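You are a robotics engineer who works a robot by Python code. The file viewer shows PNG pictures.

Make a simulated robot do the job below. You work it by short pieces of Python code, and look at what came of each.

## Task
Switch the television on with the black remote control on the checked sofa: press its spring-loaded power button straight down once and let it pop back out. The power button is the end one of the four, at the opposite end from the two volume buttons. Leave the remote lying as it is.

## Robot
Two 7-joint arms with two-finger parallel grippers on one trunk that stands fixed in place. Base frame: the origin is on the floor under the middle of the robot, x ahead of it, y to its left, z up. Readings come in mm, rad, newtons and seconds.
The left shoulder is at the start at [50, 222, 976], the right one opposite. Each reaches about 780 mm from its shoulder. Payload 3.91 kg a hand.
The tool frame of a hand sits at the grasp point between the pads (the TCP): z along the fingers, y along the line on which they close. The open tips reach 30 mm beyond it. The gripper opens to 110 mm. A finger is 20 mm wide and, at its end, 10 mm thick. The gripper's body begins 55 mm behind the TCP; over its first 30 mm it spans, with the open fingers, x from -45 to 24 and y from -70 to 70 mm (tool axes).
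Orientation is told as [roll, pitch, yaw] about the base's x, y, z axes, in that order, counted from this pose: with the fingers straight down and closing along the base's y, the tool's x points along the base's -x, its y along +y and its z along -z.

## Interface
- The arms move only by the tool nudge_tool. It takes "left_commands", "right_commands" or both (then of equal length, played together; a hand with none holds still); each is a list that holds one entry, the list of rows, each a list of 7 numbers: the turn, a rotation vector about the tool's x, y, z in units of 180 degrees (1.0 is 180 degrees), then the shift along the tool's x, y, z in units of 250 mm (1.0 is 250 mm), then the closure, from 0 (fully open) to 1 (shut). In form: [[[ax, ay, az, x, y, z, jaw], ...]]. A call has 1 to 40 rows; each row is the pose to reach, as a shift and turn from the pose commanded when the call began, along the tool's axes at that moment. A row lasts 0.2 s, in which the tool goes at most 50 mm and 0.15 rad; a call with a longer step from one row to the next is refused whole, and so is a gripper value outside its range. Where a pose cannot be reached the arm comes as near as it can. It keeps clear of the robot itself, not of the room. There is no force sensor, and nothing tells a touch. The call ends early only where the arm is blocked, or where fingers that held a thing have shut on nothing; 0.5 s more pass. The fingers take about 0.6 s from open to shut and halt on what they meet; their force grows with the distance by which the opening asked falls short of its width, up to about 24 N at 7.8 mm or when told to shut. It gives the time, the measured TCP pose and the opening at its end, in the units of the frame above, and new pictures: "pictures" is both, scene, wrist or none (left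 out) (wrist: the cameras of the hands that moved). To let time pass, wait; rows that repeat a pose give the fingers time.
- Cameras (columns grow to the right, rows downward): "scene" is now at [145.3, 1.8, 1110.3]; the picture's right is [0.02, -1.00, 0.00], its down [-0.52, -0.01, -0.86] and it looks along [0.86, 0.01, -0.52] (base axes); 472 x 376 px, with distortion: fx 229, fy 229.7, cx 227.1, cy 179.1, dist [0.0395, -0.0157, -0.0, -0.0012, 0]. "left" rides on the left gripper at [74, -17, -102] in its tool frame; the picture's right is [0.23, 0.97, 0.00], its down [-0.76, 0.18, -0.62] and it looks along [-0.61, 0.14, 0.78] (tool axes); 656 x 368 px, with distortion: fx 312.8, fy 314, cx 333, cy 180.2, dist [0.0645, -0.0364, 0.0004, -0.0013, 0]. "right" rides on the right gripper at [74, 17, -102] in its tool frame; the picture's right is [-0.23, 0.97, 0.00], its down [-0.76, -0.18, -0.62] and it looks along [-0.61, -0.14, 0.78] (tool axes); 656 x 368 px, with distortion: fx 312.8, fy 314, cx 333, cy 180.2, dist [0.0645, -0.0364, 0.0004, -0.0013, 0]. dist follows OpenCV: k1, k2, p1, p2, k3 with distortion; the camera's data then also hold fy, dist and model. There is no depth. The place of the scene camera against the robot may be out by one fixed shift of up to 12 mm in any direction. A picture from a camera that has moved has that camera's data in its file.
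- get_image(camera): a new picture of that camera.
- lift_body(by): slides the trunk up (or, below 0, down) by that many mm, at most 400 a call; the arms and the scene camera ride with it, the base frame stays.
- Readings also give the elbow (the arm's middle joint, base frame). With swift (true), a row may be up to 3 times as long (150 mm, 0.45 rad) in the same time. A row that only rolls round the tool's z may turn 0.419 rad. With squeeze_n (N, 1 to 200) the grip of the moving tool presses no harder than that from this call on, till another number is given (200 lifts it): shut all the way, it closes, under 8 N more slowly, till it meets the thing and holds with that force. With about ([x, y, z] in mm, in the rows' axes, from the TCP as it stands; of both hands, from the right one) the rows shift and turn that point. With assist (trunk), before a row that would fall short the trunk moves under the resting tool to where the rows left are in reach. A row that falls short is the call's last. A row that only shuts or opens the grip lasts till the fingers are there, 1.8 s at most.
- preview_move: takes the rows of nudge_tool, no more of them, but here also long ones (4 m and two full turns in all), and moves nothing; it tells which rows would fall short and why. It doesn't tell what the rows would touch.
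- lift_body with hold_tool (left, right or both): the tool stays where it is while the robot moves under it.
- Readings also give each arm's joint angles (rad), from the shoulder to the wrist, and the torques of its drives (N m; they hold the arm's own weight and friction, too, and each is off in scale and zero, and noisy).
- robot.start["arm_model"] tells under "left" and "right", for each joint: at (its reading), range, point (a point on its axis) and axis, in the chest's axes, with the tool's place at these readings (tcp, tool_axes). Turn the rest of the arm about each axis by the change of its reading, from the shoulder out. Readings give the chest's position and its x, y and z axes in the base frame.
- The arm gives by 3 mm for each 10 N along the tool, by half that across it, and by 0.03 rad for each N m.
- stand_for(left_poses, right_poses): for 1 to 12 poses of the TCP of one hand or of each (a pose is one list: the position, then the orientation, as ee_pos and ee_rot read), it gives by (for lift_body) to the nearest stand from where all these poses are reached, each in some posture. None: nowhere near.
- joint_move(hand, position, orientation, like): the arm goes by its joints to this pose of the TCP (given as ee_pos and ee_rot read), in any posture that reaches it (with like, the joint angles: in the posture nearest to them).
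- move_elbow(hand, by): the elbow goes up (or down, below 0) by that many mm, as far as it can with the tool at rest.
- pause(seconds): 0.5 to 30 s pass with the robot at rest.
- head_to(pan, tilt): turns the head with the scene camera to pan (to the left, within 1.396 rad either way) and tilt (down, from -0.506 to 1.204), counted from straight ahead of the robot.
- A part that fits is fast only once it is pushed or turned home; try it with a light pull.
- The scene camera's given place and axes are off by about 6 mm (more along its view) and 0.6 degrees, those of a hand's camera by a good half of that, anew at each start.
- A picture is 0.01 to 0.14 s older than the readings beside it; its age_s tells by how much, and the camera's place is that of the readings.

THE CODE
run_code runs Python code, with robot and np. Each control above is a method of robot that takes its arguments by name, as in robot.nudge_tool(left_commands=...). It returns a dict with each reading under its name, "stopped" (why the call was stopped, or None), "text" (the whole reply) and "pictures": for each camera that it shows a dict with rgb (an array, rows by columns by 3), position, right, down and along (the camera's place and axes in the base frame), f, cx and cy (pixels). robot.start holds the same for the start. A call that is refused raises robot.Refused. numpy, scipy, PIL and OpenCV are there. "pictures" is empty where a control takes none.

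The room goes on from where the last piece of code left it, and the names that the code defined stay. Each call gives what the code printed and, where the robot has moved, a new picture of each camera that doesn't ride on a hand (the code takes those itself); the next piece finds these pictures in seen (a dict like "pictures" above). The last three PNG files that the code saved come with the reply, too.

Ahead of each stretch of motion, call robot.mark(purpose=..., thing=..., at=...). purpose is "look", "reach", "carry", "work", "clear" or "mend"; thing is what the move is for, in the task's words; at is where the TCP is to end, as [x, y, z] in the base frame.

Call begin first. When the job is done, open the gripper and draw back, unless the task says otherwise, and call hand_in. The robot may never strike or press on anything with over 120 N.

Request:
begin()

```text
The code runs in /workdir/runs/start0.
time_s: 0.0
left_ee_pos: [489.3, 276.0, 690.1]
left_ee_rot: [-0.001, -0.001, 0.001]
left_finger_gap: 109.9
left_joint angles: [0.955, 0.778, -0.965, 1.52, 1.138, -1.682, 0.586]
left_joint torques: [12.25, 3.46, 5.49, 3.01, 0.05, 0.08, 0.03]
left_elbow: [238.5, 420.6, 857.1]
right_ee_pos: [481.9, -118.1, 749.5]
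right_ee_rot: [-0.001, 0.001, 0.001]
right_finger_gap: 110.2
right_joint angles: [1.257, 0.492, -1.248, 1.555, -1.854, 1.731, -2.147]
right_joint torques: [13.64, 0.22, 6.38, 2.35, -0.15, -0.02, -0.14]
right_elbow: [309.5, -345.1, 896.4]
trunk travel left (down, up): [-218.0, 264.0]
chest position: [-0.1, 0.3, 975.5]
chest axes: [[1.0, 0.0, 0.0], [0.0, 1.0, 0.0], [0.0, 0.0, 1.0]]
head pan, tilt: [0.017, 0.543]
at 0 s; pictures: scene
```

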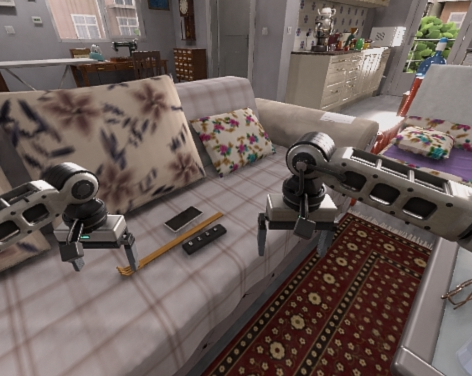

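```python
from PIL import Image
import cv2
print(robot.start.keys())
print(robot.start['arm_model'])
def save(p,name,scale=1,box=None):
    im=Image.fromarray(np.asarray(p['rgb']).astype(np.uint8))
    if box: im=im.crop(box)
    im=im.resize((int(im.width*scale),int(im.height*scale)),Image.BICUBIC)
    im.save(name)
P0={}
for c in ['scene','left','right']:
    r=robot.get_image(camera=c)
    P0[c]=r['pictures'][c]
    print(c,{k:v for k,v in P0[c].items() if k!='rgb'})
save(P0['scene'],'s.png',8,(140,190,260,280))
save(P0['left'],'l.png',2)
save(P0['right'],'r.png',2)
```

```text
dict_keys(['stopped', 'text', 'time_s', 'left_ee_pos', 'left_ee_rot', 'left_finger_gap', 'left_joint angles', 'left_joint torques', 'left_elbow', 'right_ee_pos', 'right_ee_rot', 'right_finger_gap', 'right_joint angles', 'right_joint torques', 'right_elbow', 'trunk travel left (down, up)', 'chest position', 'chest axes', 'head pan, tilt', 'pictures', 'arm_model'])
{'left': {'at': [0.95539, 0.77859, -0.96447, 1.52001, 1.13813, -1.68232, 0.58573], 'range': [[-1.15192, 2.96706], [-0.40143, 2.56563], [-2.56563, 2.56563], [0.03491, 2.51327], [-2.86234, 2.86234], [-2.00713, 2.00713], [-3.00197, 3.00197]], 'point': [[50.0, 157.8, 0.0], [50.0, 222.2, 0.0], [101.9, 284.9, -36.7], [239.0, 419.5, -119.7], [326.2, 383.6, -117.8], [488.4, 276.1, -96.0], [488.4, 276.1, -151.0]], 'axis': [[0.0, -1.0, 0.0], [0.5773, 0.0, 0.8166], [-0.5813, -0.7023, 0.4109], [-0.1476, -0.4056, -0.902], [-0.8286, 0.5486, -0.1111], [-0.5521, -0.8338, 0.0004], [0.0004, 0.0002, 1.0]], 'slides': [False, False, False, False, False, False, False], 'tcp': [488.4, 276.1, -286.0], 'tool_axes': [[-1.0, -0.0008, 0.0004], [-0.0008, 1.0, -0.0002], [-0.0004, -0.0002, -1.0]]}, 'right': {'at': [1.25699, 0.49166, -1.24739, 1.55439, -1.85302, 1.73102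, -2.14675], 'range': [[-1.15192, 2.96706], [-0.40143, 2.56563], [-2.56563, 2.56563], [0.03491, 2.51327], [-2.86234, 2.86234], [-2.00713, 2.00713], [-3.00197, 3.00197]], 'point': [[50.0, -157.8, 0.0], [50.0, -222.2, 0.0], [124.9, -264.4, -24.3], [310.0, -346.0, -77.7], [376.1, -279.4, -68.5], [481.4, -117.3, -37.3], [481.4, -117.3, -92.3]], 'axis': [[0.0, -1.0, 0.0], [-0.3087, 0.0, -0.9512], [0.8385, -0.4721, -0.2722], [0.1501, -0.2801, 0.9482], [0.5375, 0.828, 0.1595], [-0.8387, 0.5445, -0.0001], [0.0001, -0.0001, -1.0]], 'slides': [False, False, False, False, False, False, False], 'tcp': [481.4, -117.3, -227.3], 'tool_axes': [[-1.0, -0.0001, -0.0001], [-0.0001, 1.0, -0.0001], [0.0001, -0.0001, -1.0]]}}
scene {'position': array([ 145.3,    1.8, 1110.3]), 'right': array([ 0.0169, -0.9999,  0.    ]), 'down': array([-0.5158, -0.0087, -0.8566]), 'along': array([ 0.8565,  0.0144, -0.5159]), 'f': 229.0, 'cx': 227.1, 'cy': 179.1, 'fy': 229.7, 'dist': array([ 0.0395, -0.0157, -0.    , -0.0012,  0.    ]), 'model': 'radial', 'age_s': 0.045}
left {'position': array([414.3, 259. , 791.8]), 'right': array([-2.291e-01,  9.735e-01, -4.000e-04]), 'down': array([0.7619, 0.1796, 0.6222]), 'along': array([ 0.6058,  0.1422, -0.7829]), 'f': 312.8, 'cx': 333.0, 'cy': 180.2, 'fy': 314.0, 'dist': array([ 0.0645, -0.0364,  0.0004, -0.0013,  0.    ]), 'model': 'radial', 'age_s': 0.016}
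right {'position': array([407.4, -99.1, 852.1]), 'right': array([0.2271, 0.9739, 0.0013]), 'down': array([ 0.7625, -0.1787,  0.6217]), 'along': array([ 0.6057, -0.1403, -0.7833]), 'f': 312.8, 'cx': 333.0, 'cy': 180.2, 'fy': 314.0, 'dist': array([ 0.0645, -0.0364,  0.0004, -0.0013,  0.    ]), 'model': 'radial', 'age_s': 0.024}
at 0 s; pictures: s.png, l.png, r.png
```

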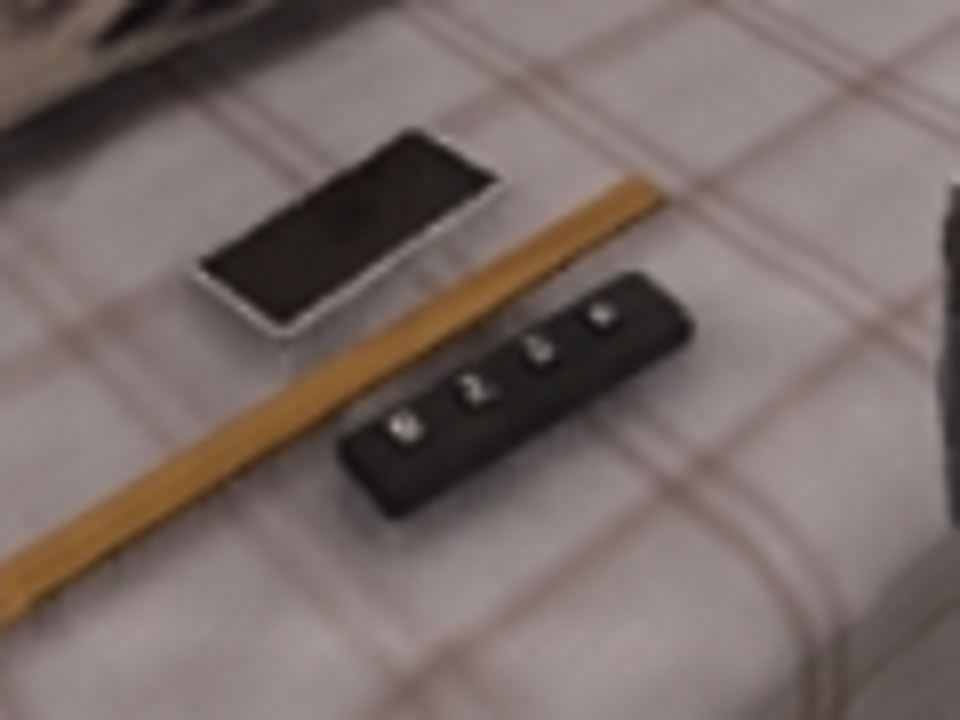

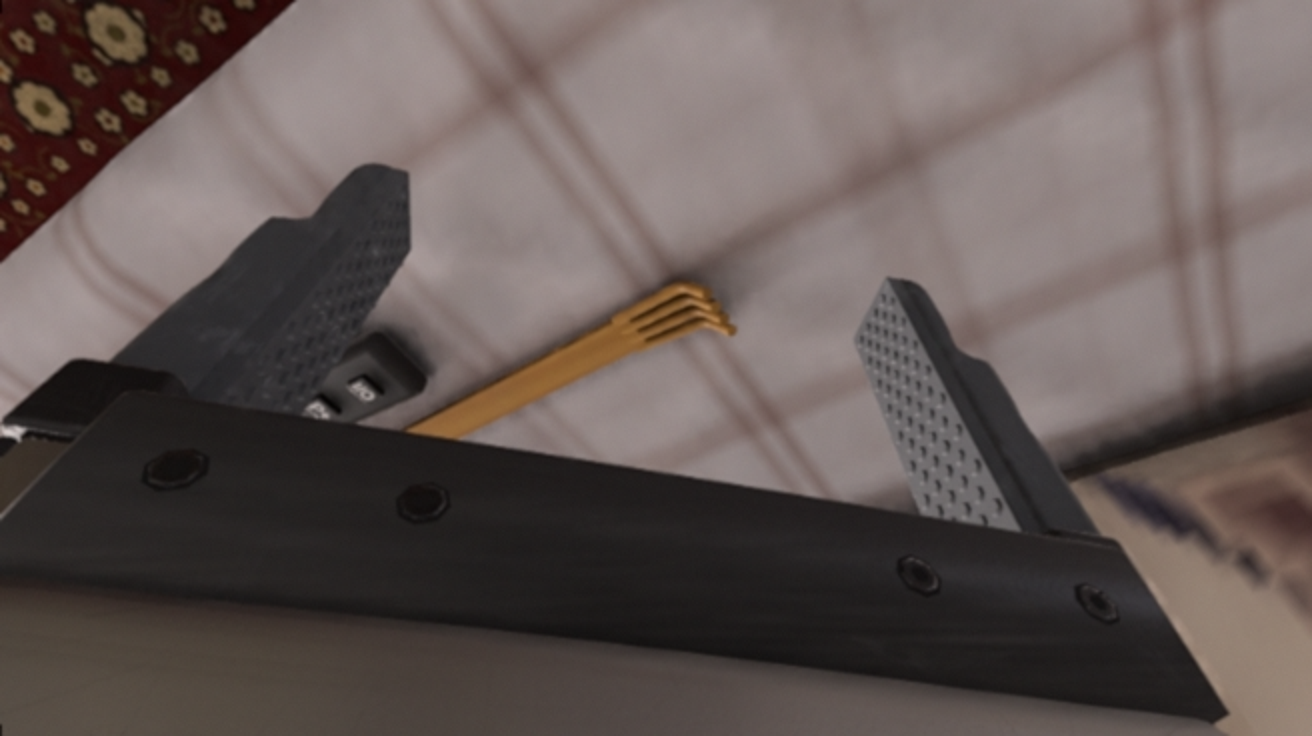

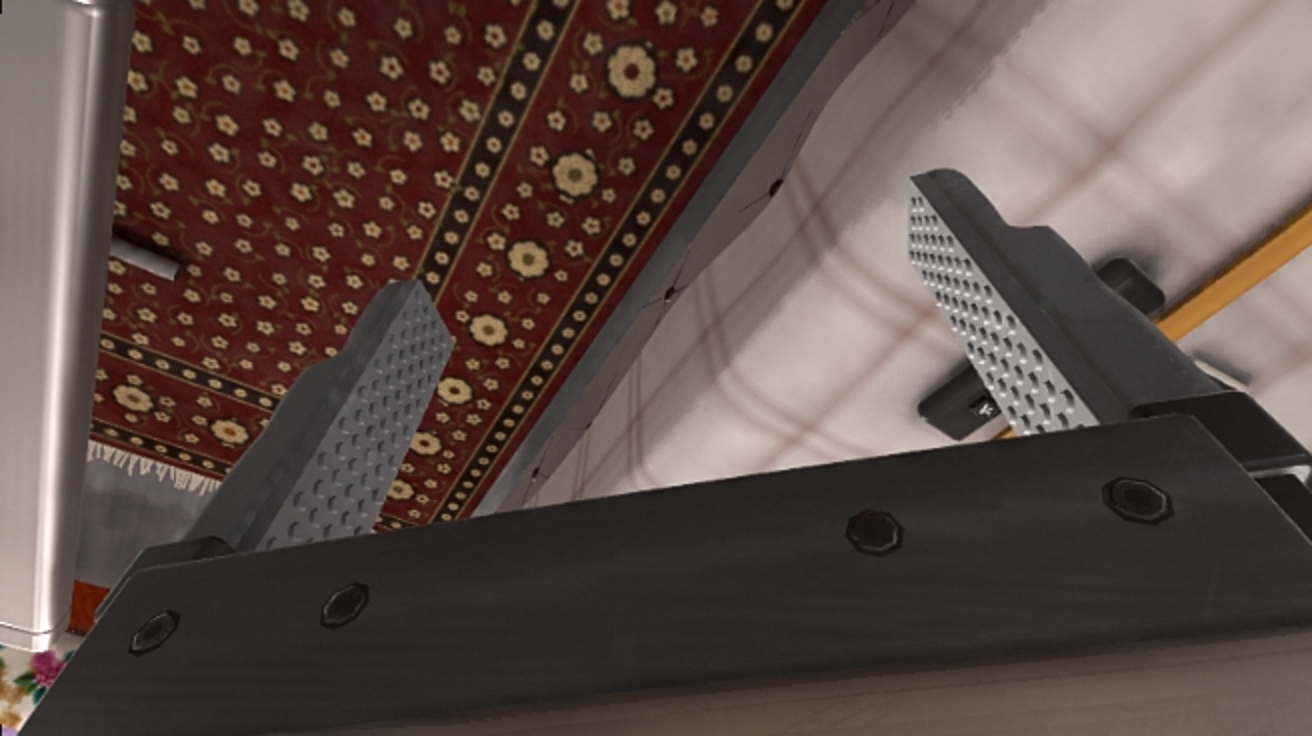

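```python
save(P0['left'],'l.png',12,(140,155,225,220))
save(P0['right'],'r.png',8,(450,115,610,230))
def ray(p,uv):
    K=np.array([[p['f'],0,p['cx']],[0,p.get('fy',p['f']),p['cy']],[0,0,1.]])
    n=cv2.undistortPoints(np.array([[uv]],float),K,np.array(p['dist'],float))[0,0]
    d=n[0]*p['right']+n[1]*p['down']+p['along']
    return np.array(p['position'],float),d/np.linalg.norm(d)
def tri(*rs):
    A=np.zeros((3,3));b=np.zeros(3)
    for o,d in rs:
        M=np.eye(3)-np.outer(d,d);A+=M;b+=M@o
    x=np.linalg.solve(A,b)
    return x,[np.linalg.norm(np.cross(x-o,d)) for o,d in rs]
def proj(p,X):
    K=np.array([[p['f'],0,p['cx']],[0,p.get('fy',p['f']),p['cy']],[0,0,1.]])
    X=np.atleast_2d(X)-p['position']
    c=np.stack([X@p['right'],X@p['down'],X@p['along']],1)
    return cv2.projectPoints(c,np.zeros(3),np.zeros(3),K,np.array(p['dist'],float))[0][:,0]
def atz(r,z):
    o,d=r;return o+d*(z-o[2])/d[2]
sp=lambda x,y:(140+x/8-.5,190+y/8-.5)
print(tri(ray(P0['scene'],sp(404,428)),ray(P0['left'],(362/2-.5,390/2-.5))))
print(tri(ray(P0['scene'],sp(473,388)),ray(P0['left'],(318/2-.5,411/2-.5))))
print(tri(ray(P0['scene'],sp(602,313)),ray(P0['right'],(987/2-.5,409/2-.5))))
```

```text
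(array([704.03566836, 138.66421538, 509.14141311]), [np.float64(6.317356116792448), np.float64(6.317356116792519)])
(array([728.44884128, 111.79503163, 508.37517484]), [np.float64(6.2779620756891035), np.float64(6.277962075688739)])
(array([771.08661716,  57.74866121, 514.76959761]), [np.float64(5.138125042120232), np.float64(5.138125042120313)])
at 0 s; pictures: l.png, r.png
```

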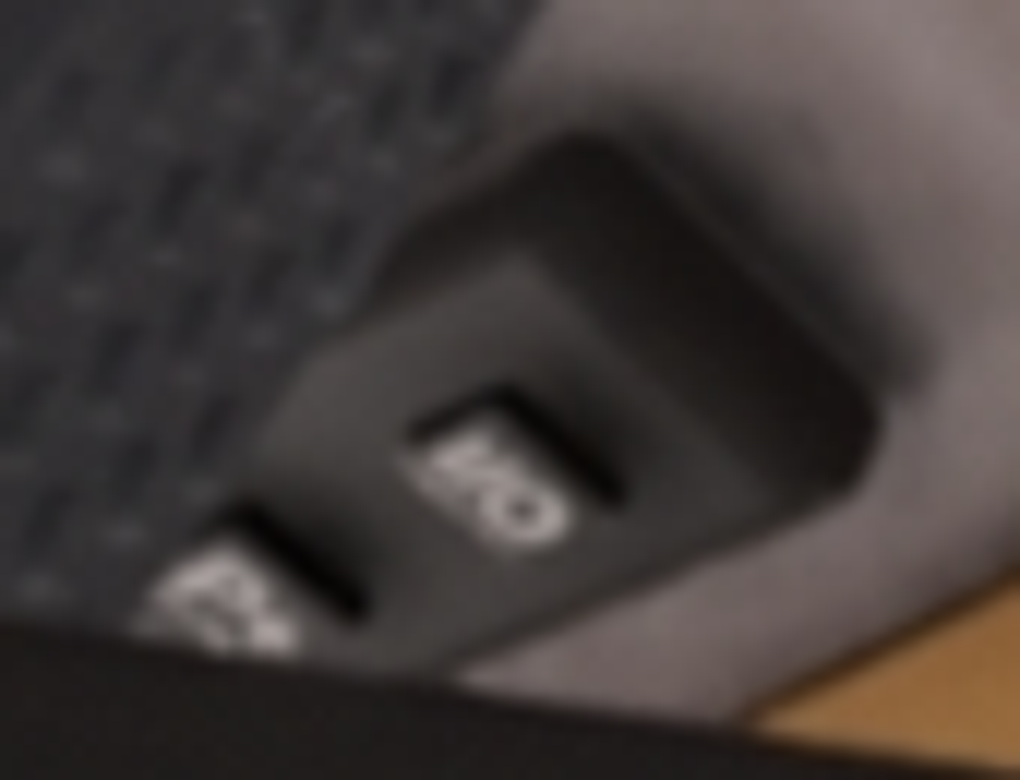

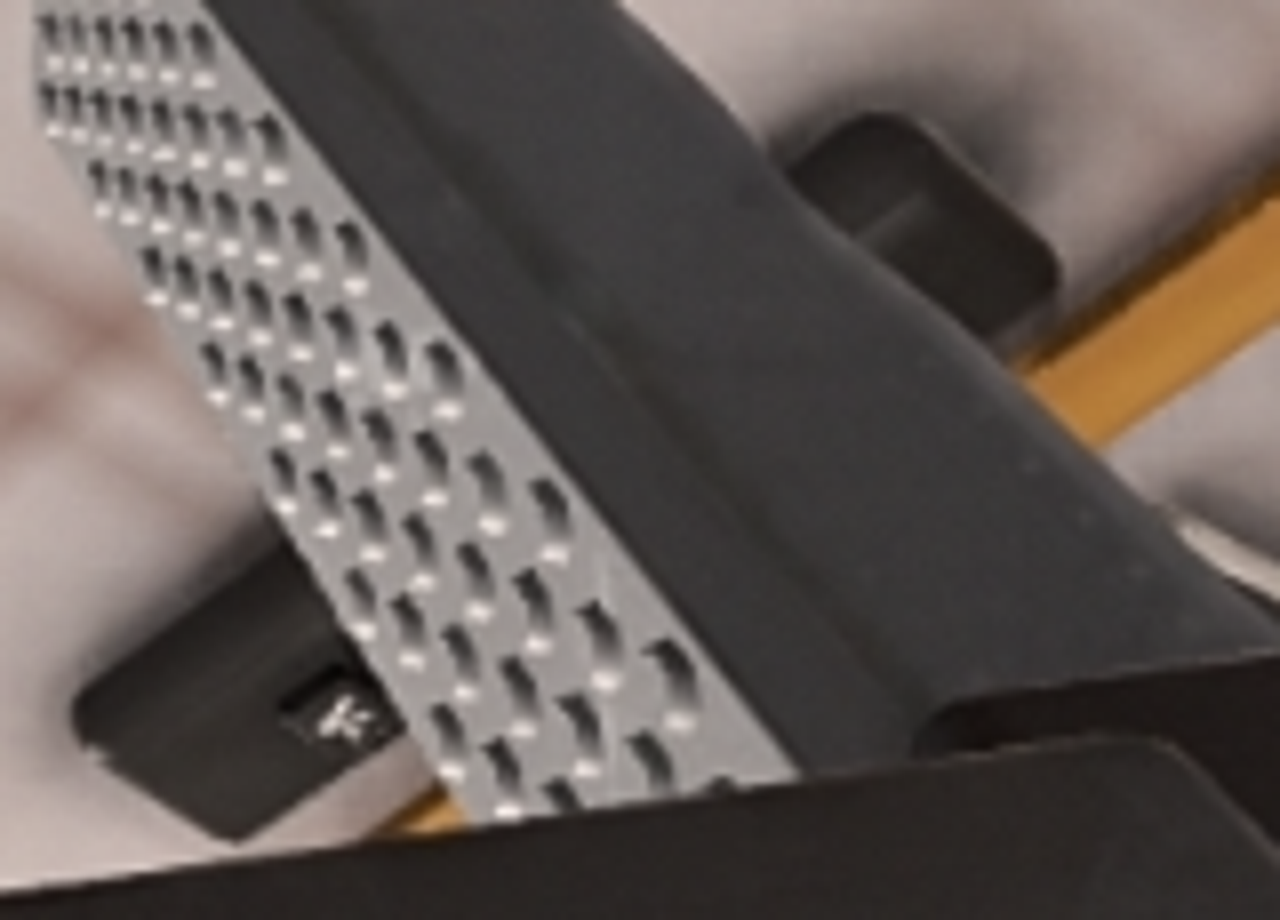

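```python
from scipy.spatial.transform import Rotation as Ro
R0=np.diag([-1.,1,-1])
def Rof(rpy): return Ro.from_euler('xyz',rpy).as_matrix()@R0
B=np.array([704,138,509.])
for tilt in [0,15,20,25,30,35,40,45]:
    rpy=[0,-np.radians(tilt),np.radians(-8)]
    R=Rof(rpy)
    tcp=B-R@np.array([10,0,30.])
    try:
        r=robot.stand_for(left_poses=[list(tcp+[0,0,-10])+rpy,list(tcp+[0,0,40])+rpy])
        print(tilt,tcp.round(),r['text'])
    except Exception as e: print(tilt,e)
# table on the right and sofa edge
save(P0['scene'],'s.png',3)
```

```text
0 [714. 137. 539.] by: None
15 [706. 138. 541.] by: None
20 [703. 138. 541.] by: None
25 [700. 139. 540.] by: None
30 [698. 139. 540.] by: None
35 [695. 139. 539.] by: -200.0
40 [692. 140. 538.] by: -200.0
45 [690. 140. 537.] by: -200.0
at 0 s; pictures: scene, s.png
```

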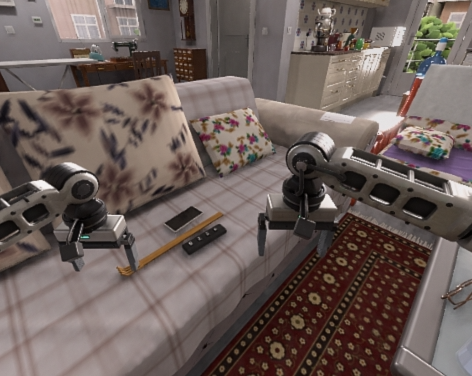

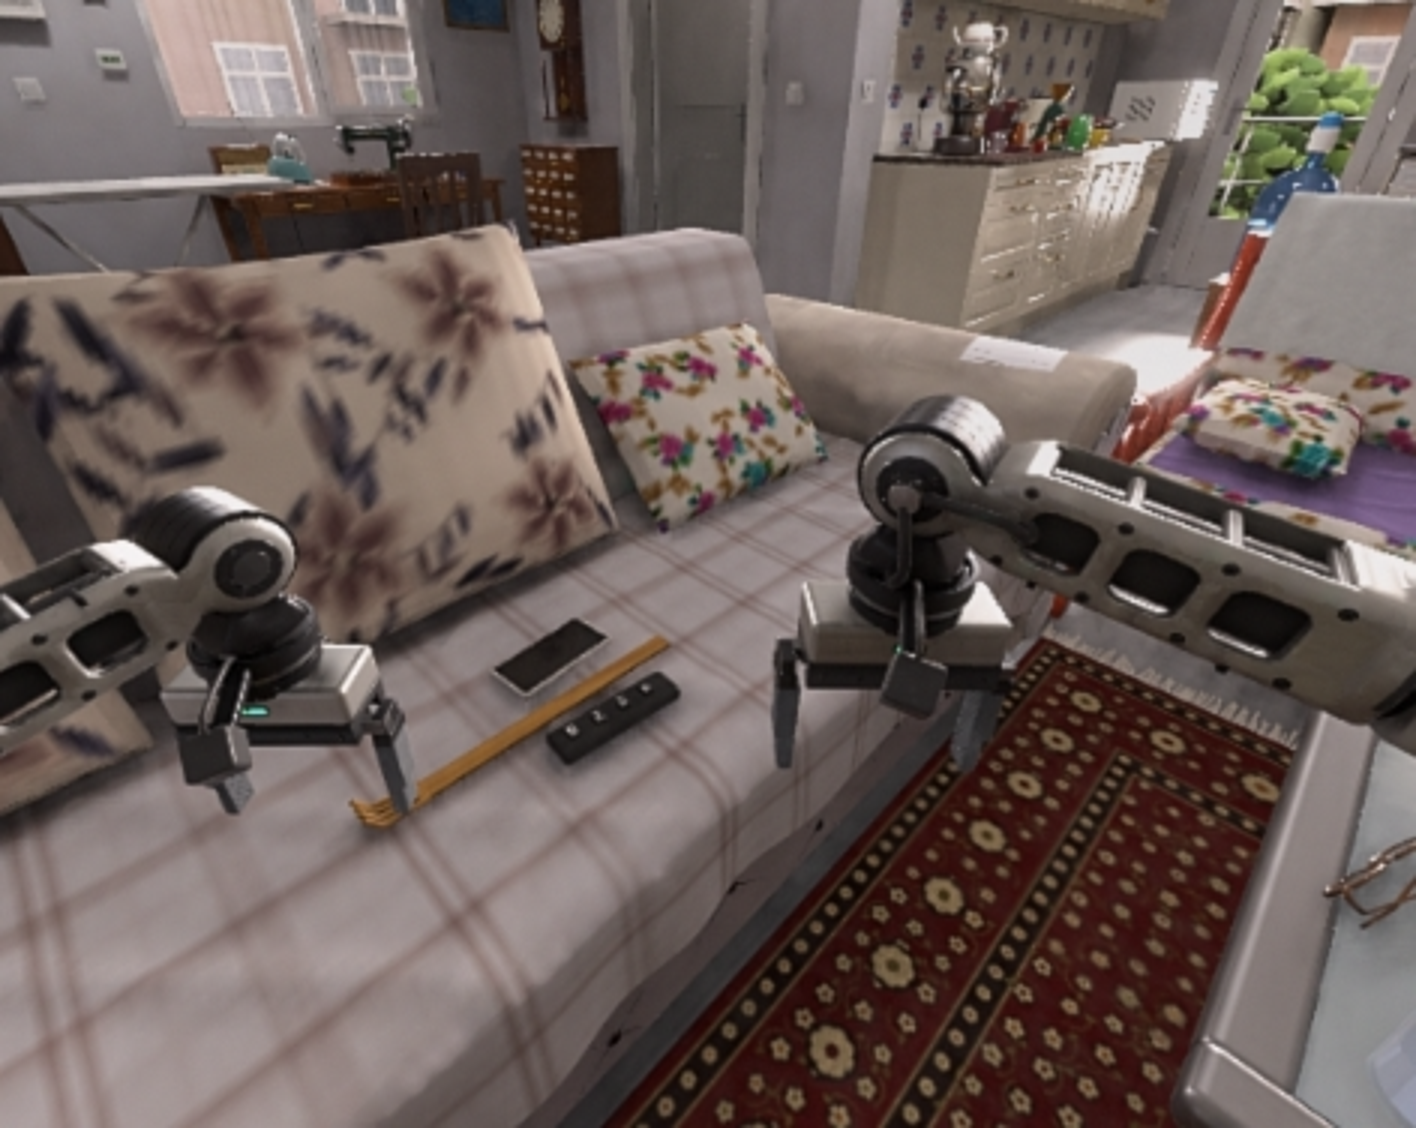

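```python
def plane(p,a,b):
    o,d1=ray(p,a);_,d2=ray(p,b);n=np.cross(d1,d2);return o,n/np.linalg.norm(n)
def hit(r,pl):
    o,d=r;q,n=pl;return o+d*((q-o)@n)/(d@n)
pl=plane(P0['right'],(132/2,5/2),(75/2,610/2))
for a in [(1310/3,720/3),(1175/3,1085/3)]:
    print(hit(ray(P0['scene'],a),pl))
for z in (450,500,550):
    print(z,atz(ray(P0['scene'],(1400/3,1060/3)),z),atz(ray(P0['scene'],(1380/3,880/3)),z))
for tilt in [32,34,35,38,40,45,50]:
  for h in (0,):
    rpy=[0,-np.radians(tilt),np.radians(-8)]
    R=Rof(rpy)
    tcp=B-R@np.array([10,0,30.])
    w=tcp-R[:,2]*190
    print(tilt,w.round(),[round(np.linalg.norm(w-np.array([50,222.5,975.5+b]))) for b in (-100,-150,-180,-200,-215)],robot.stand_for(left_poses=[list(tcp)+rpy])['text'])
```

```text
[ 789.55881336 -771.73320216  465.32217021]
[ 396.46003754 -372.19000703  475.58859099]
450 [ 426.26565603 -581.96220103  450.        ] [ 586.03068196 -696.26257748  450.        ]
500 [ 404.99004979 -537.75788473  500.        ] [ 552.65716371 -643.40307593  500.        ]
550 [ 383.71444355 -493.55356843  550.        ] [ 519.28364546 -590.54357438  550.        ]
32 [597. 153. 701.] [578, 565, 559, 556, 555] by: -200.0
34 [590. 154. 697.] [573, 560, 554, 550, 548] by: -200.0
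35 [587. 154. 695.] [571, 557, 551, 547, 545] by: -200.0
38 [578. 156. 689.] [564, 549, 543, 539, 537] by: -200.0
40 [572. 157. 684.] [560, 544, 537, 534, 531] by: -200.0
45 [557. 159. 672.] [550, 534, 526, 521, 519] by: -200.0
50 [543. 161. 658.] [543, 525, 516, 511, 508] by: -200.0
at 0 s; pictures: scene
```

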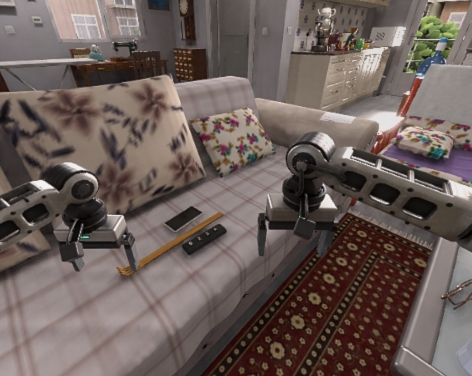

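```python
AM=robot.start['arm_model']['left']
def fk(q,full=False):
    R=np.eye(3);t=np.zeros(3);ps=[];ax=[]
    for i in range(7):
        p=np.array(AM['point'][i]);a=np.array(AM['axis'][i]);a=a/np.linalg.norm(a)
        ps.append(R@p+t);ax.append(R@a)
        Ri=Ro.from_rotvec(a*(q[i]-AM['at'][i])).as_matrix()
        t=t+R@(p-Ri@p);R=R@Ri
    x=R@np.array(AM['tcp'])+t;Rt=R@np.array(AM['tool_axes']).T
    return (x,Rt,np.array(ps),np.array(ax)) if full else (x,Rt)
for e in [0.035,0.2,0.3,0.4,0.5,0.6,0.7,0.8,0.9,1.0]:
    q=np.array(AM['at']);q[3]=e
    _,_,ps,_=fk(q,True);print(e,np.linalg.norm(ps[5]-ps[1]).round(1))
from scipy.optimize import least_squares
rg=np.array(AM['range'])
def ik(x,R,chest,q0):
    f=lambda q:np.r_[fk(q)[0]+chest-x,200*Ro.from_matrix(fk(q)[1]@R.T).as_rotvec(),0.3*(q-q0)]
    s=least_squares(f,q0,bounds=(rg[:,0],rg[:,1]));return s.x,np.linalg.norm(s.fun[:6])
for tilt in [28,30,33,35,40]:
  for by in (-120,-160,-200):
    rpy=[0,-np.radians(tilt),np.radians(-10)];R=Rof(rpy);tcp=B-R@np.array([10,0,30.])
    ch=np.array([0,0,975.5+by]);q,e=ik(tcp,R,ch,np.array(AM['at']))
    print(tilt,by,q.round(2),round(e,2),(fk(q,True)[2][3]+ch).round())
```

```text
0.035 586.2
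0.2 586.7
0.3 585.0
0.4 581.9
0.5 577.3
0.6 571.2
0.7 563.8
0.8 554.9
0.9 544.7
1.0 533.1
28 -120 [ 1.24  0.03 -1.09  0.34  0.97 -0.92  0.12] 0.01 [335. 214. 766.]
28 -160 [ 1.26  0.12 -1.08  0.54  0.93 -1.04  0.21] 0.0 [336. 239. 733.]
28 -200 [ 1.3   0.15 -1.07  0.63  0.93 -1.14  0.25] 0.0 [339. 250. 706.]
30 -120 [ 1.2   0.1  -1.1   0.48  0.92 -0.91  0.2 ] 0.0 [331. 233. 755.]
30 -160 [ 1.23  0.16 -1.09  0.63  0.9  -1.03  0.26] 0.0 [333. 252. 725.]
30 -200 [ 1.28  0.19 -1.07  0.71  0.91 -1.12  0.29] 0.0 [336. 261. 699.]
33 -120 [ 1.15  0.16 -1.1   0.62  0.86 -0.89  0.28] 0.0 [325. 251. 744.]
33 -160 [ 1.19  0.21 -1.09  0.74  0.86 -1.    0.33] 0.0 [327. 266. 715.]
33 -200 [ 1.24  0.24 -1.07  0.82  0.86 -1.09  0.34] 0.0 [331. 275. 689.]
35 -120 [ 1.13  0.19 -1.1   0.69  0.83 -0.87  0.33] 0.0 [321. 261. 737.]
35 -160 [ 1.17  0.24 -1.09  0.8   0.82 -0.98  0.36] 0.0 [324. 274. 709.]
35 -200 [ 1.22  0.26 -1.07  0.87  0.84 -1.07  0.38] 0.0 [327. 282. 684.]
40 -120 [ 1.07  0.25 -1.1   0.82  0.73 -0.81  0.43] 0.0 [312. 279. 724.]
40 -160 [ 1.11  0.29 -1.08  0.92  0.74 -0.92  0.45] 0.0 [315. 291. 696.]
40 -200 [ 1.16  0.32 -1.06  0.99  0.76 -1.01  0.45] 0.0 [319. 298. 670.]
at 0 s; pictures: none, as the robot has not moved
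```

```python
def rows_to(p0,R_0,p1,R_1,j0,j1,n,jn=None):
    rv=Ro.from_matrix(R_0.T@R_1).as_rotvec();d=R_0.T@(np.array(p1)-np.array(p0));out=[]
    jn=jn or n
    for i in range(1,n+1):
        s=.5-.5*np.cos(np.pi*i/n)
        out.append([*map(float,rv*s/np.pi),*map(float,d*s/250),float(j0+(j1-j0)*min(1,i/jn))])
    return [out]
rpyT=[0,-np.radians(33),np.radians(-10)];RT=Rof(rpyT)
EDGE=np.array([10,0,30.])
hd=np.array([np.cos(rpyT[2]),np.sin(rpyT[2]),0])
p1=B-RT@EDGE+[0,0,65]-30*hd
robot.mark(purpose='reach',thing='power button of the black remote control',at=[float(v) for v in p1])
r=robot.lift_body(by=-190,hold_tool='left');print(r['text'])
pc=np.array(r['left_ee_pos']);Rc=Rof(r['left_ee_rot'])
rows=rows_to(pc,Rc,p1,RT,0,1,11,7)
print(robot.preview_move(left_commands=rows)['text'])
```

```text
time_s: 3.2
left_ee_pos: [489.3, 276.2, 690.2]
left_ee_rot: [-0.001, -0.001, 0.002]
left_finger_gap: 109.9
left_joint angles: [1.395, 0.785, -0.983, 1.522, 1.408, -2.023, 0.663]
left_joint torques: [13.78, 0.9, 6.0, 1.21, 0.07, -0.02, -0.01]
left_elbow: [270.0, 419.6, 757.2]
right_ee_pos: [481.0, -116.8, 559.0]
right_ee_rot: [-0.001, 0.001, 0.001]
right_finger_gap: 110.2
right_joint angles: [1.257, 0.49, -1.246, 1.555, -1.854, 1.733, -2.147]
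right_joint torques: [14.54, -0.08, 6.78, 3.13, -0.08, 0.05, -0.06]
right_elbow: [308.3, -346.3, 708.6]
trunk travel left (down, up): [-28.0, 454.0]
chest position: [0.4, 0.4, 786.4]
chest axes: [[1.0, 0.0, -0.0003], [0.0, 1.0, 0.0], [0.0003, 0.0, 1.0]]
head pan, tilt: [0.017, 0.543]
every row is in reach
at 3 s; pictures: scene
```

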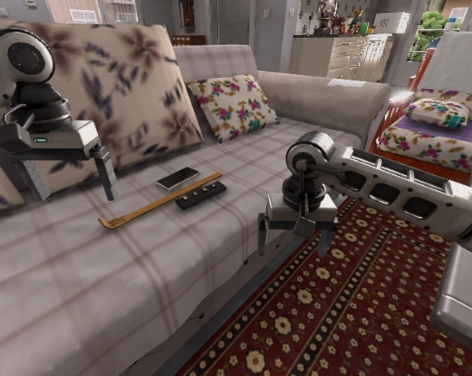

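```python
S1=seen['scene']
L1=robot.get_image(camera='left')['pictures']['left']
r2=robot.nudge_tool(left_commands=rows,pictures='both');print(r2['text'])
pc,Rc=p1.copy(),RT.copy();print(pc)
L2=r2['pictures']['left'];S2=r2['pictures']['scene']
save(L2,'l.png',2);save(S1,'s1.png',8,(140,150,260,240));save(S2,'s2.png',8,(140,150,260,240))
print(proj(L2,B))
```

```text
time_s: 5.7
left_ee_pos: [665.4, 143.9, 604.5]
left_ee_rot: [0.003, -0.569, -0.177]
left_finger_gap: 0.3
left_joint angles: [1.368, 0.407, -1.258, 1.114, 1.025, -1.19, 0.522]
left_joint torques: [16.28, 1.13, 5.37, 2.51, -0.35, 0.59, 0.01]
left_elbow: [325.8, 321.9, 736.6]
right_ee_pos: [481.0, -116.7, 559.2]
right_ee_rot: [-0.001, 0.001, 0.001]
right_finger_gap: 110.2
right_joint angles: [1.258, 0.49, -1.246, 1.555, -1.854, 1.733, -2.147]
right_joint torques: [14.0, -0.17, 6.7, 2.76, -0.12, 0.01, -0.08]
right_elbow: [308.3, -346.3, 708.6]
left joints allow a turn about the tool's z of: [3.665, -3.316]
trunk travel left (down, up): [-28.0, 454.0]
chest position: [0.3, 0.4, 786.2]
chest axes: [[1.0, 0.0, -0.0001], [0.0, 1.0, 0.0001], [0.0001, -0.0001, 1.0]]
head pan, tilt: [0.017, 0.543]
[666.62411786 144.59037645 604.60650739]
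[[337.87531259  49.18889997]]
at 6 s; pictures: scene, l.png, s1.png, s2.png
```

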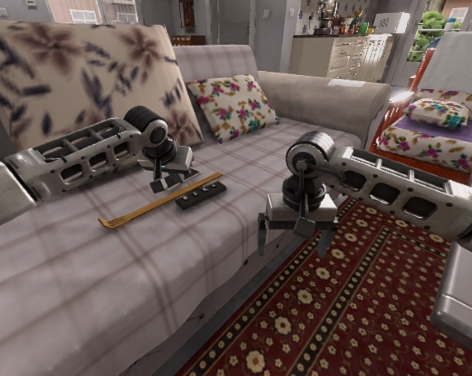

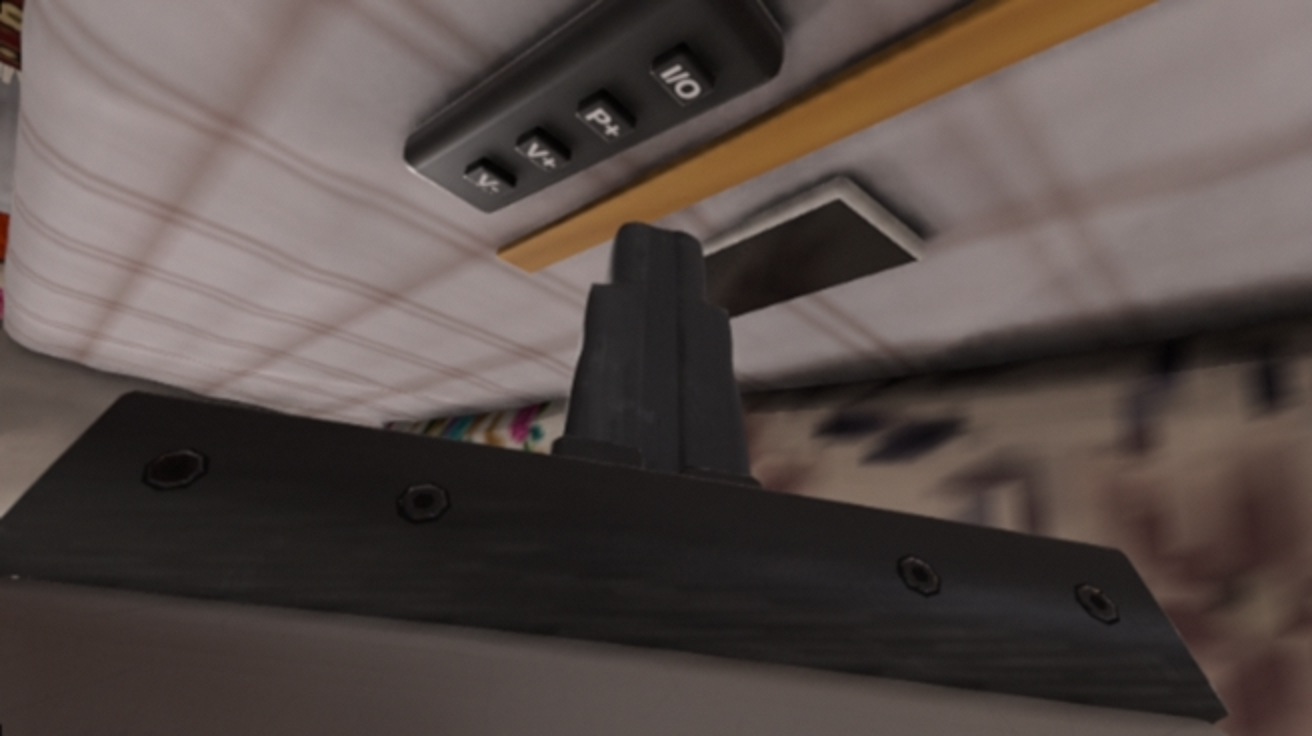

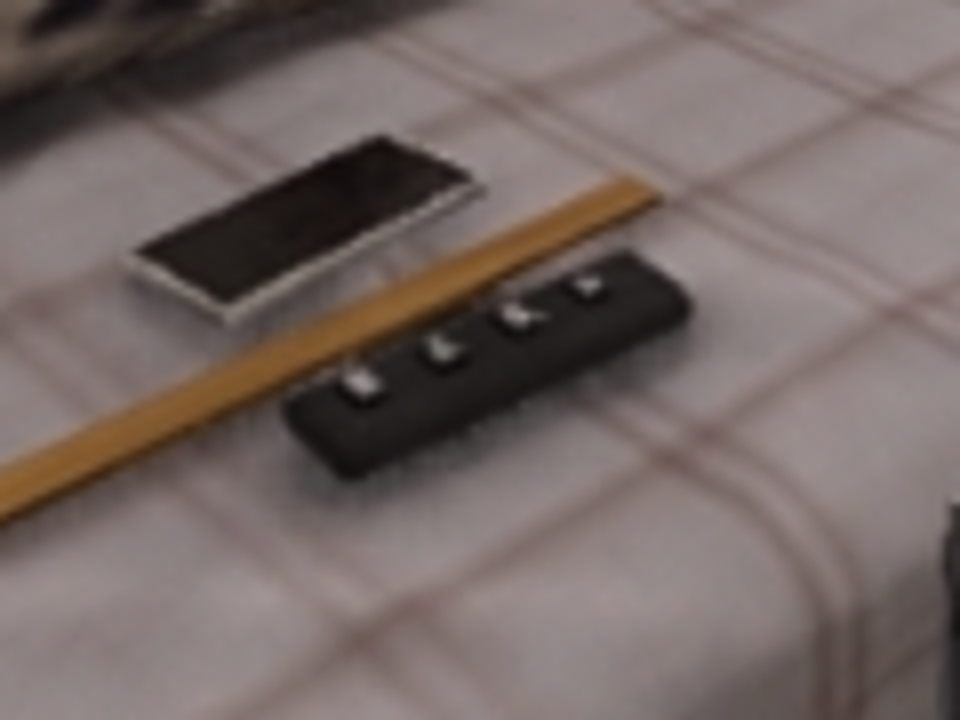

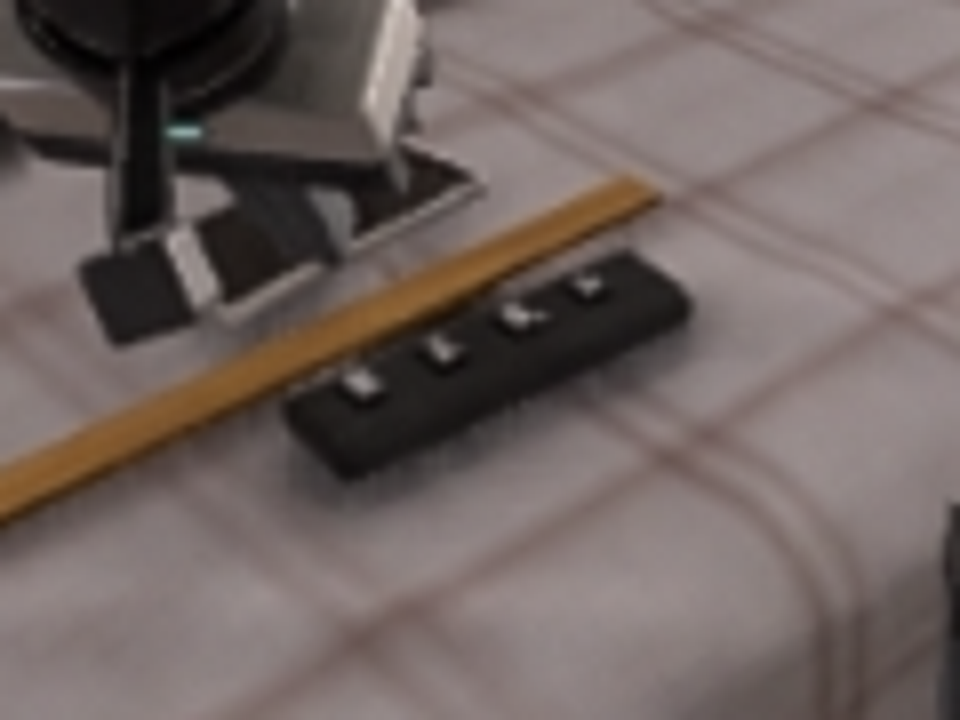

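```python
def avg(cam,n=6):
    ps=[robot.get_image(camera=cam)['pictures'][cam] for _ in range(n)]
    p=dict(ps[-1]);p['rgb']=np.mean([q['rgb'] for q in ps],0);return p
L2=avg('left');print({k:v for k,v in L2.items() if k!='rgb'})
def gam(p,g=.6):
    q=dict(p);q['rgb']=255*(np.asarray(p['rgb'])/255.)**g;return q
save(gam(L2),'l.png',7,(220,0,400,160))
save(gam(L1),'l1.png',12,(140,155,225,220))
tcp=np.array(r2['left_ee_pos']);Rm=Rof(r2['left_ee_rot'])
for e in [(10,0,30),(10,10,30),(10,-10,30),(0,0,30),(5,0,30),(10,0,25)]:
    print(e,(proj(L2,tcp+Rm@np.array(e))+.5-[220,0])*7)
a=ray(P0['left'],(140+495/12-.5,155+487/12-.5));b=ray(L2,(681/2-.5,82/2-.5))
print(tri(a,b),np.degrees(np.arccos(a[1]@b[1])))
s1=ray(S1,(140+362/8-.5,150+383/8-.5));s0=ray(P0['scene'],sp(404,428))
print(tri(s0,s1),tri(a,b,s0,s1))
```

```text
{'position': array([546.3, 148.9, 650.2]), 'right': array([-0.0193,  0.9926, -0.1199]), 'down': array([0.3325, 0.1194, 0.9355]), 'along': array([ 0.9429, -0.0218, -0.3324]), 'f': 312.8, 'cx': 333.0, 'cy': 180.2, 'fy': 314.0, 'dist': array([ 0.0645, -0.0364,  0.0004, -0.0013,  0.    ]), 'model': 'radial', 'age_s': 0.041}
(10, 0, 30) [[801.67439389 808.3874683 ]]
(10, 10, 30) [[947.53212623 839.68724368]]
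(10, -10, 30) [[652.75529707 776.1800629 ]]
(0, 0, 30) [[768.36685856 938.22828911]]
(5, 0, 30) [[784.67286465 874.69550941]]
(10, 0, 25) [[801.92911567 844.49377544]]
(array([699.69961266, 138.87899727, 505.87004259]), [np.float64(0.2946611183250738), np.float64(0.2946611183248881)]) 13.947137685274477
(array([704.25439566, 138.07002385, 518.07126614]), [np.float64(0.10932385050287652), np.float64(0.10932385050283652)]) (array([700.74681371, 138.88872144, 513.15310703]), [np.float64(6.3083480586185505), np.float64(5.737759881031115), np.float64(5.98935438563385), np.float64(6.0648375258092715)])
at 6 s; pictures: l.png, l1.png
```

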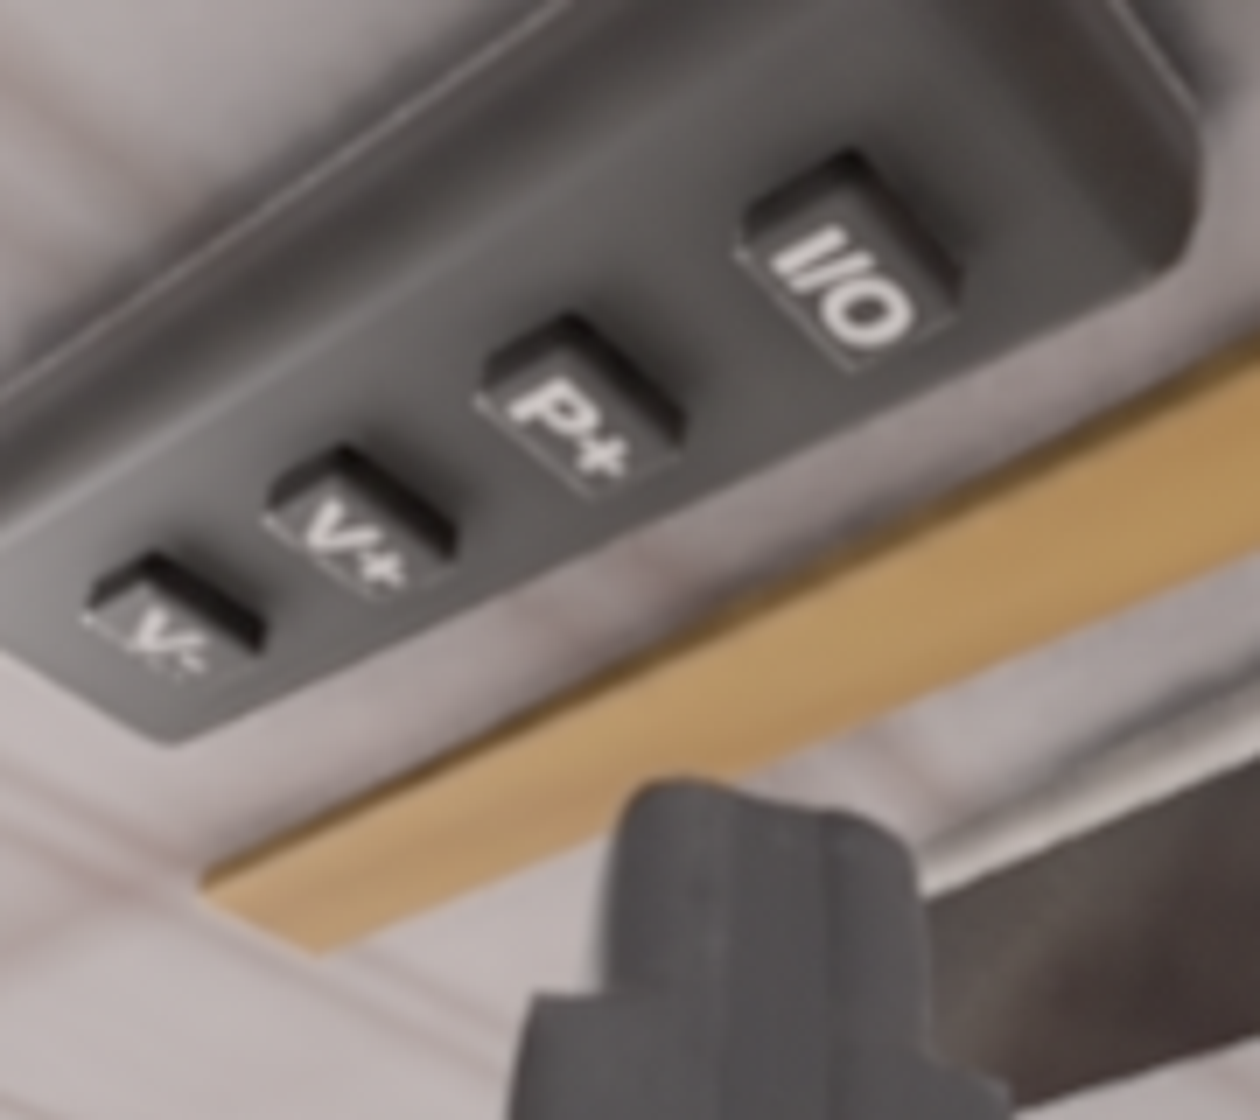

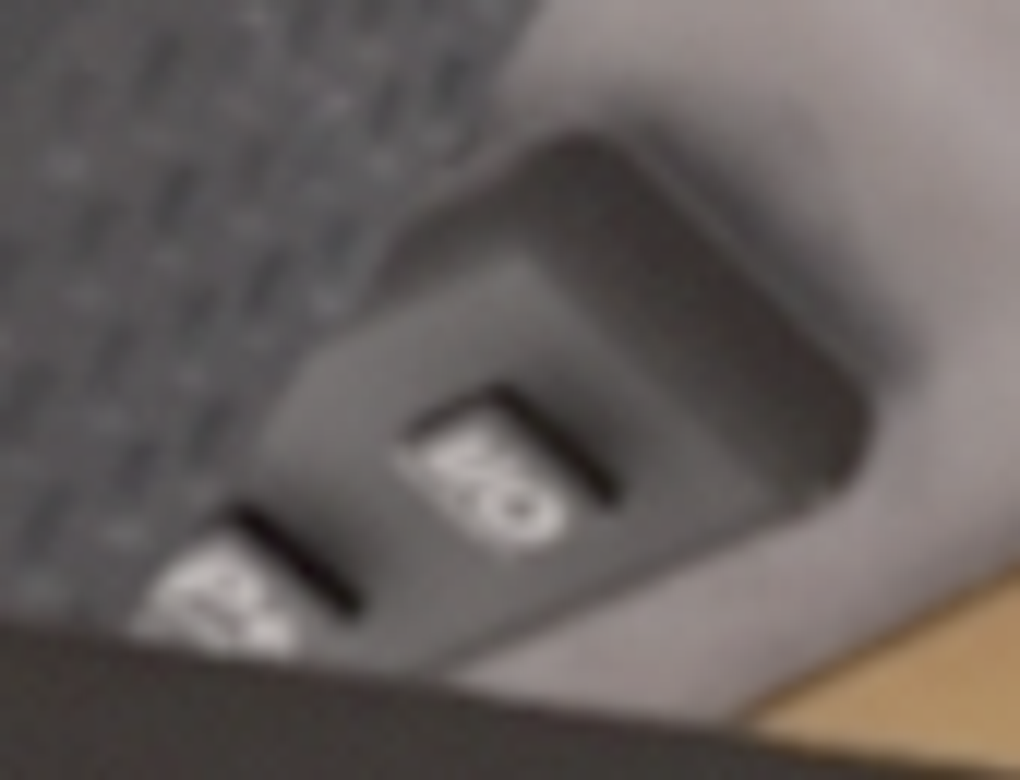

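```python
t0=np.array(robot.start['left_ee_pos']);Rs=Rof(robot.start['left_ee_rot'])
save(gam(L1),'a.png',10,(410,125,510,215));save(gam(L1),'b.png',10,(130,70,230,160))
for uv,y in [((889,278),55),((855,340),55),((408,172),-55),((411,250),-55)]:
    X=hit(ray(P0['left'],(uv[0]/2-.5,uv[1]/2-.5)),(t0+Rs[:,1]*y,Rs[:,1]));print('L',Rs.T@(X-t0))
t1=np.array(robot.start['right_ee_pos']);Rs1=Rof(robot.start['right_ee_rot'])
for uv,y in [((418,281),-55),((455,340),-55),((910,177),55),((909,258),55)]:
    X=hit(ray(P0['right'],(uv[0]/2-.5,uv[1]/2-.5)),(t1+Rs1[:,1]*y,Rs1[:,1]));print('R',Rs1.T@(X-t1))
l2=lambda x,y:ray(L2,(220+x/7-.5,y/7-.5))
for n,uv in dict(io=(845,287),p=(577,428),vp=(358,543),vm=(175,640),c1=(735,250),c2=(850,375),c3=(955,315),c4=(848,188)).items():
    print(n,atz(l2(*uv),506).round(1))
print('base of button', hit(l2(852,145),(atz(l2(848,188),506),hd)))
im=np.array(Image.fromarray(np.asarray(S1['rgb']).astype(np.uint8)).crop((0,130,360,280)).resize((1800,750),Image.BICUBIC))
for t,R in [(np.array(r['left_ee_pos']),Rof(r['left_ee_rot'])),(np.array(r['right_ee_pos']),Rof(r['right_ee_rot']))]:
    for x in (-10,10):
        for y in (-65,-55,55,65):
            u=(proj(S1,t+R@np.array([x,y,30]))[0]+.5-[0,130])*5;cv2.circle(im,tuple(int(v) for v in u),2,(0,255,0),-1)
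Image.fromarray(im).save('c.png')
```

```text
L [ 8.79453811 55.         33.09085631]
L [-11.1455208   55.          33.68563333]
L [ 16.69976472 -55.          17.8400799 ]
L [ -0.88572873 -55.          18.30367588]
R [ 12.49270239 -55.          24.96625532]
R [ -6.21763535 -55.          26.50040154]
R [15.07006048 55.         18.60199051]
R [-3.49318963 55.         18.57925366]
io [700. 139. 506.]
p [721.7 113.7 506. ]
vp [743.4  88.6 506. ]
vm [765.5  63.4 506. ]
c1 [697.2 129.3 506. ]
c2 [710.4 139.9 506. ]
c3 [701.8 148.8 506. ]
c4 [689.3 138.8 506. ]
base of button [689.28367007 138.60912878 501.55308982]
at 6 s; pictures: a.png, b.png, c.png
```

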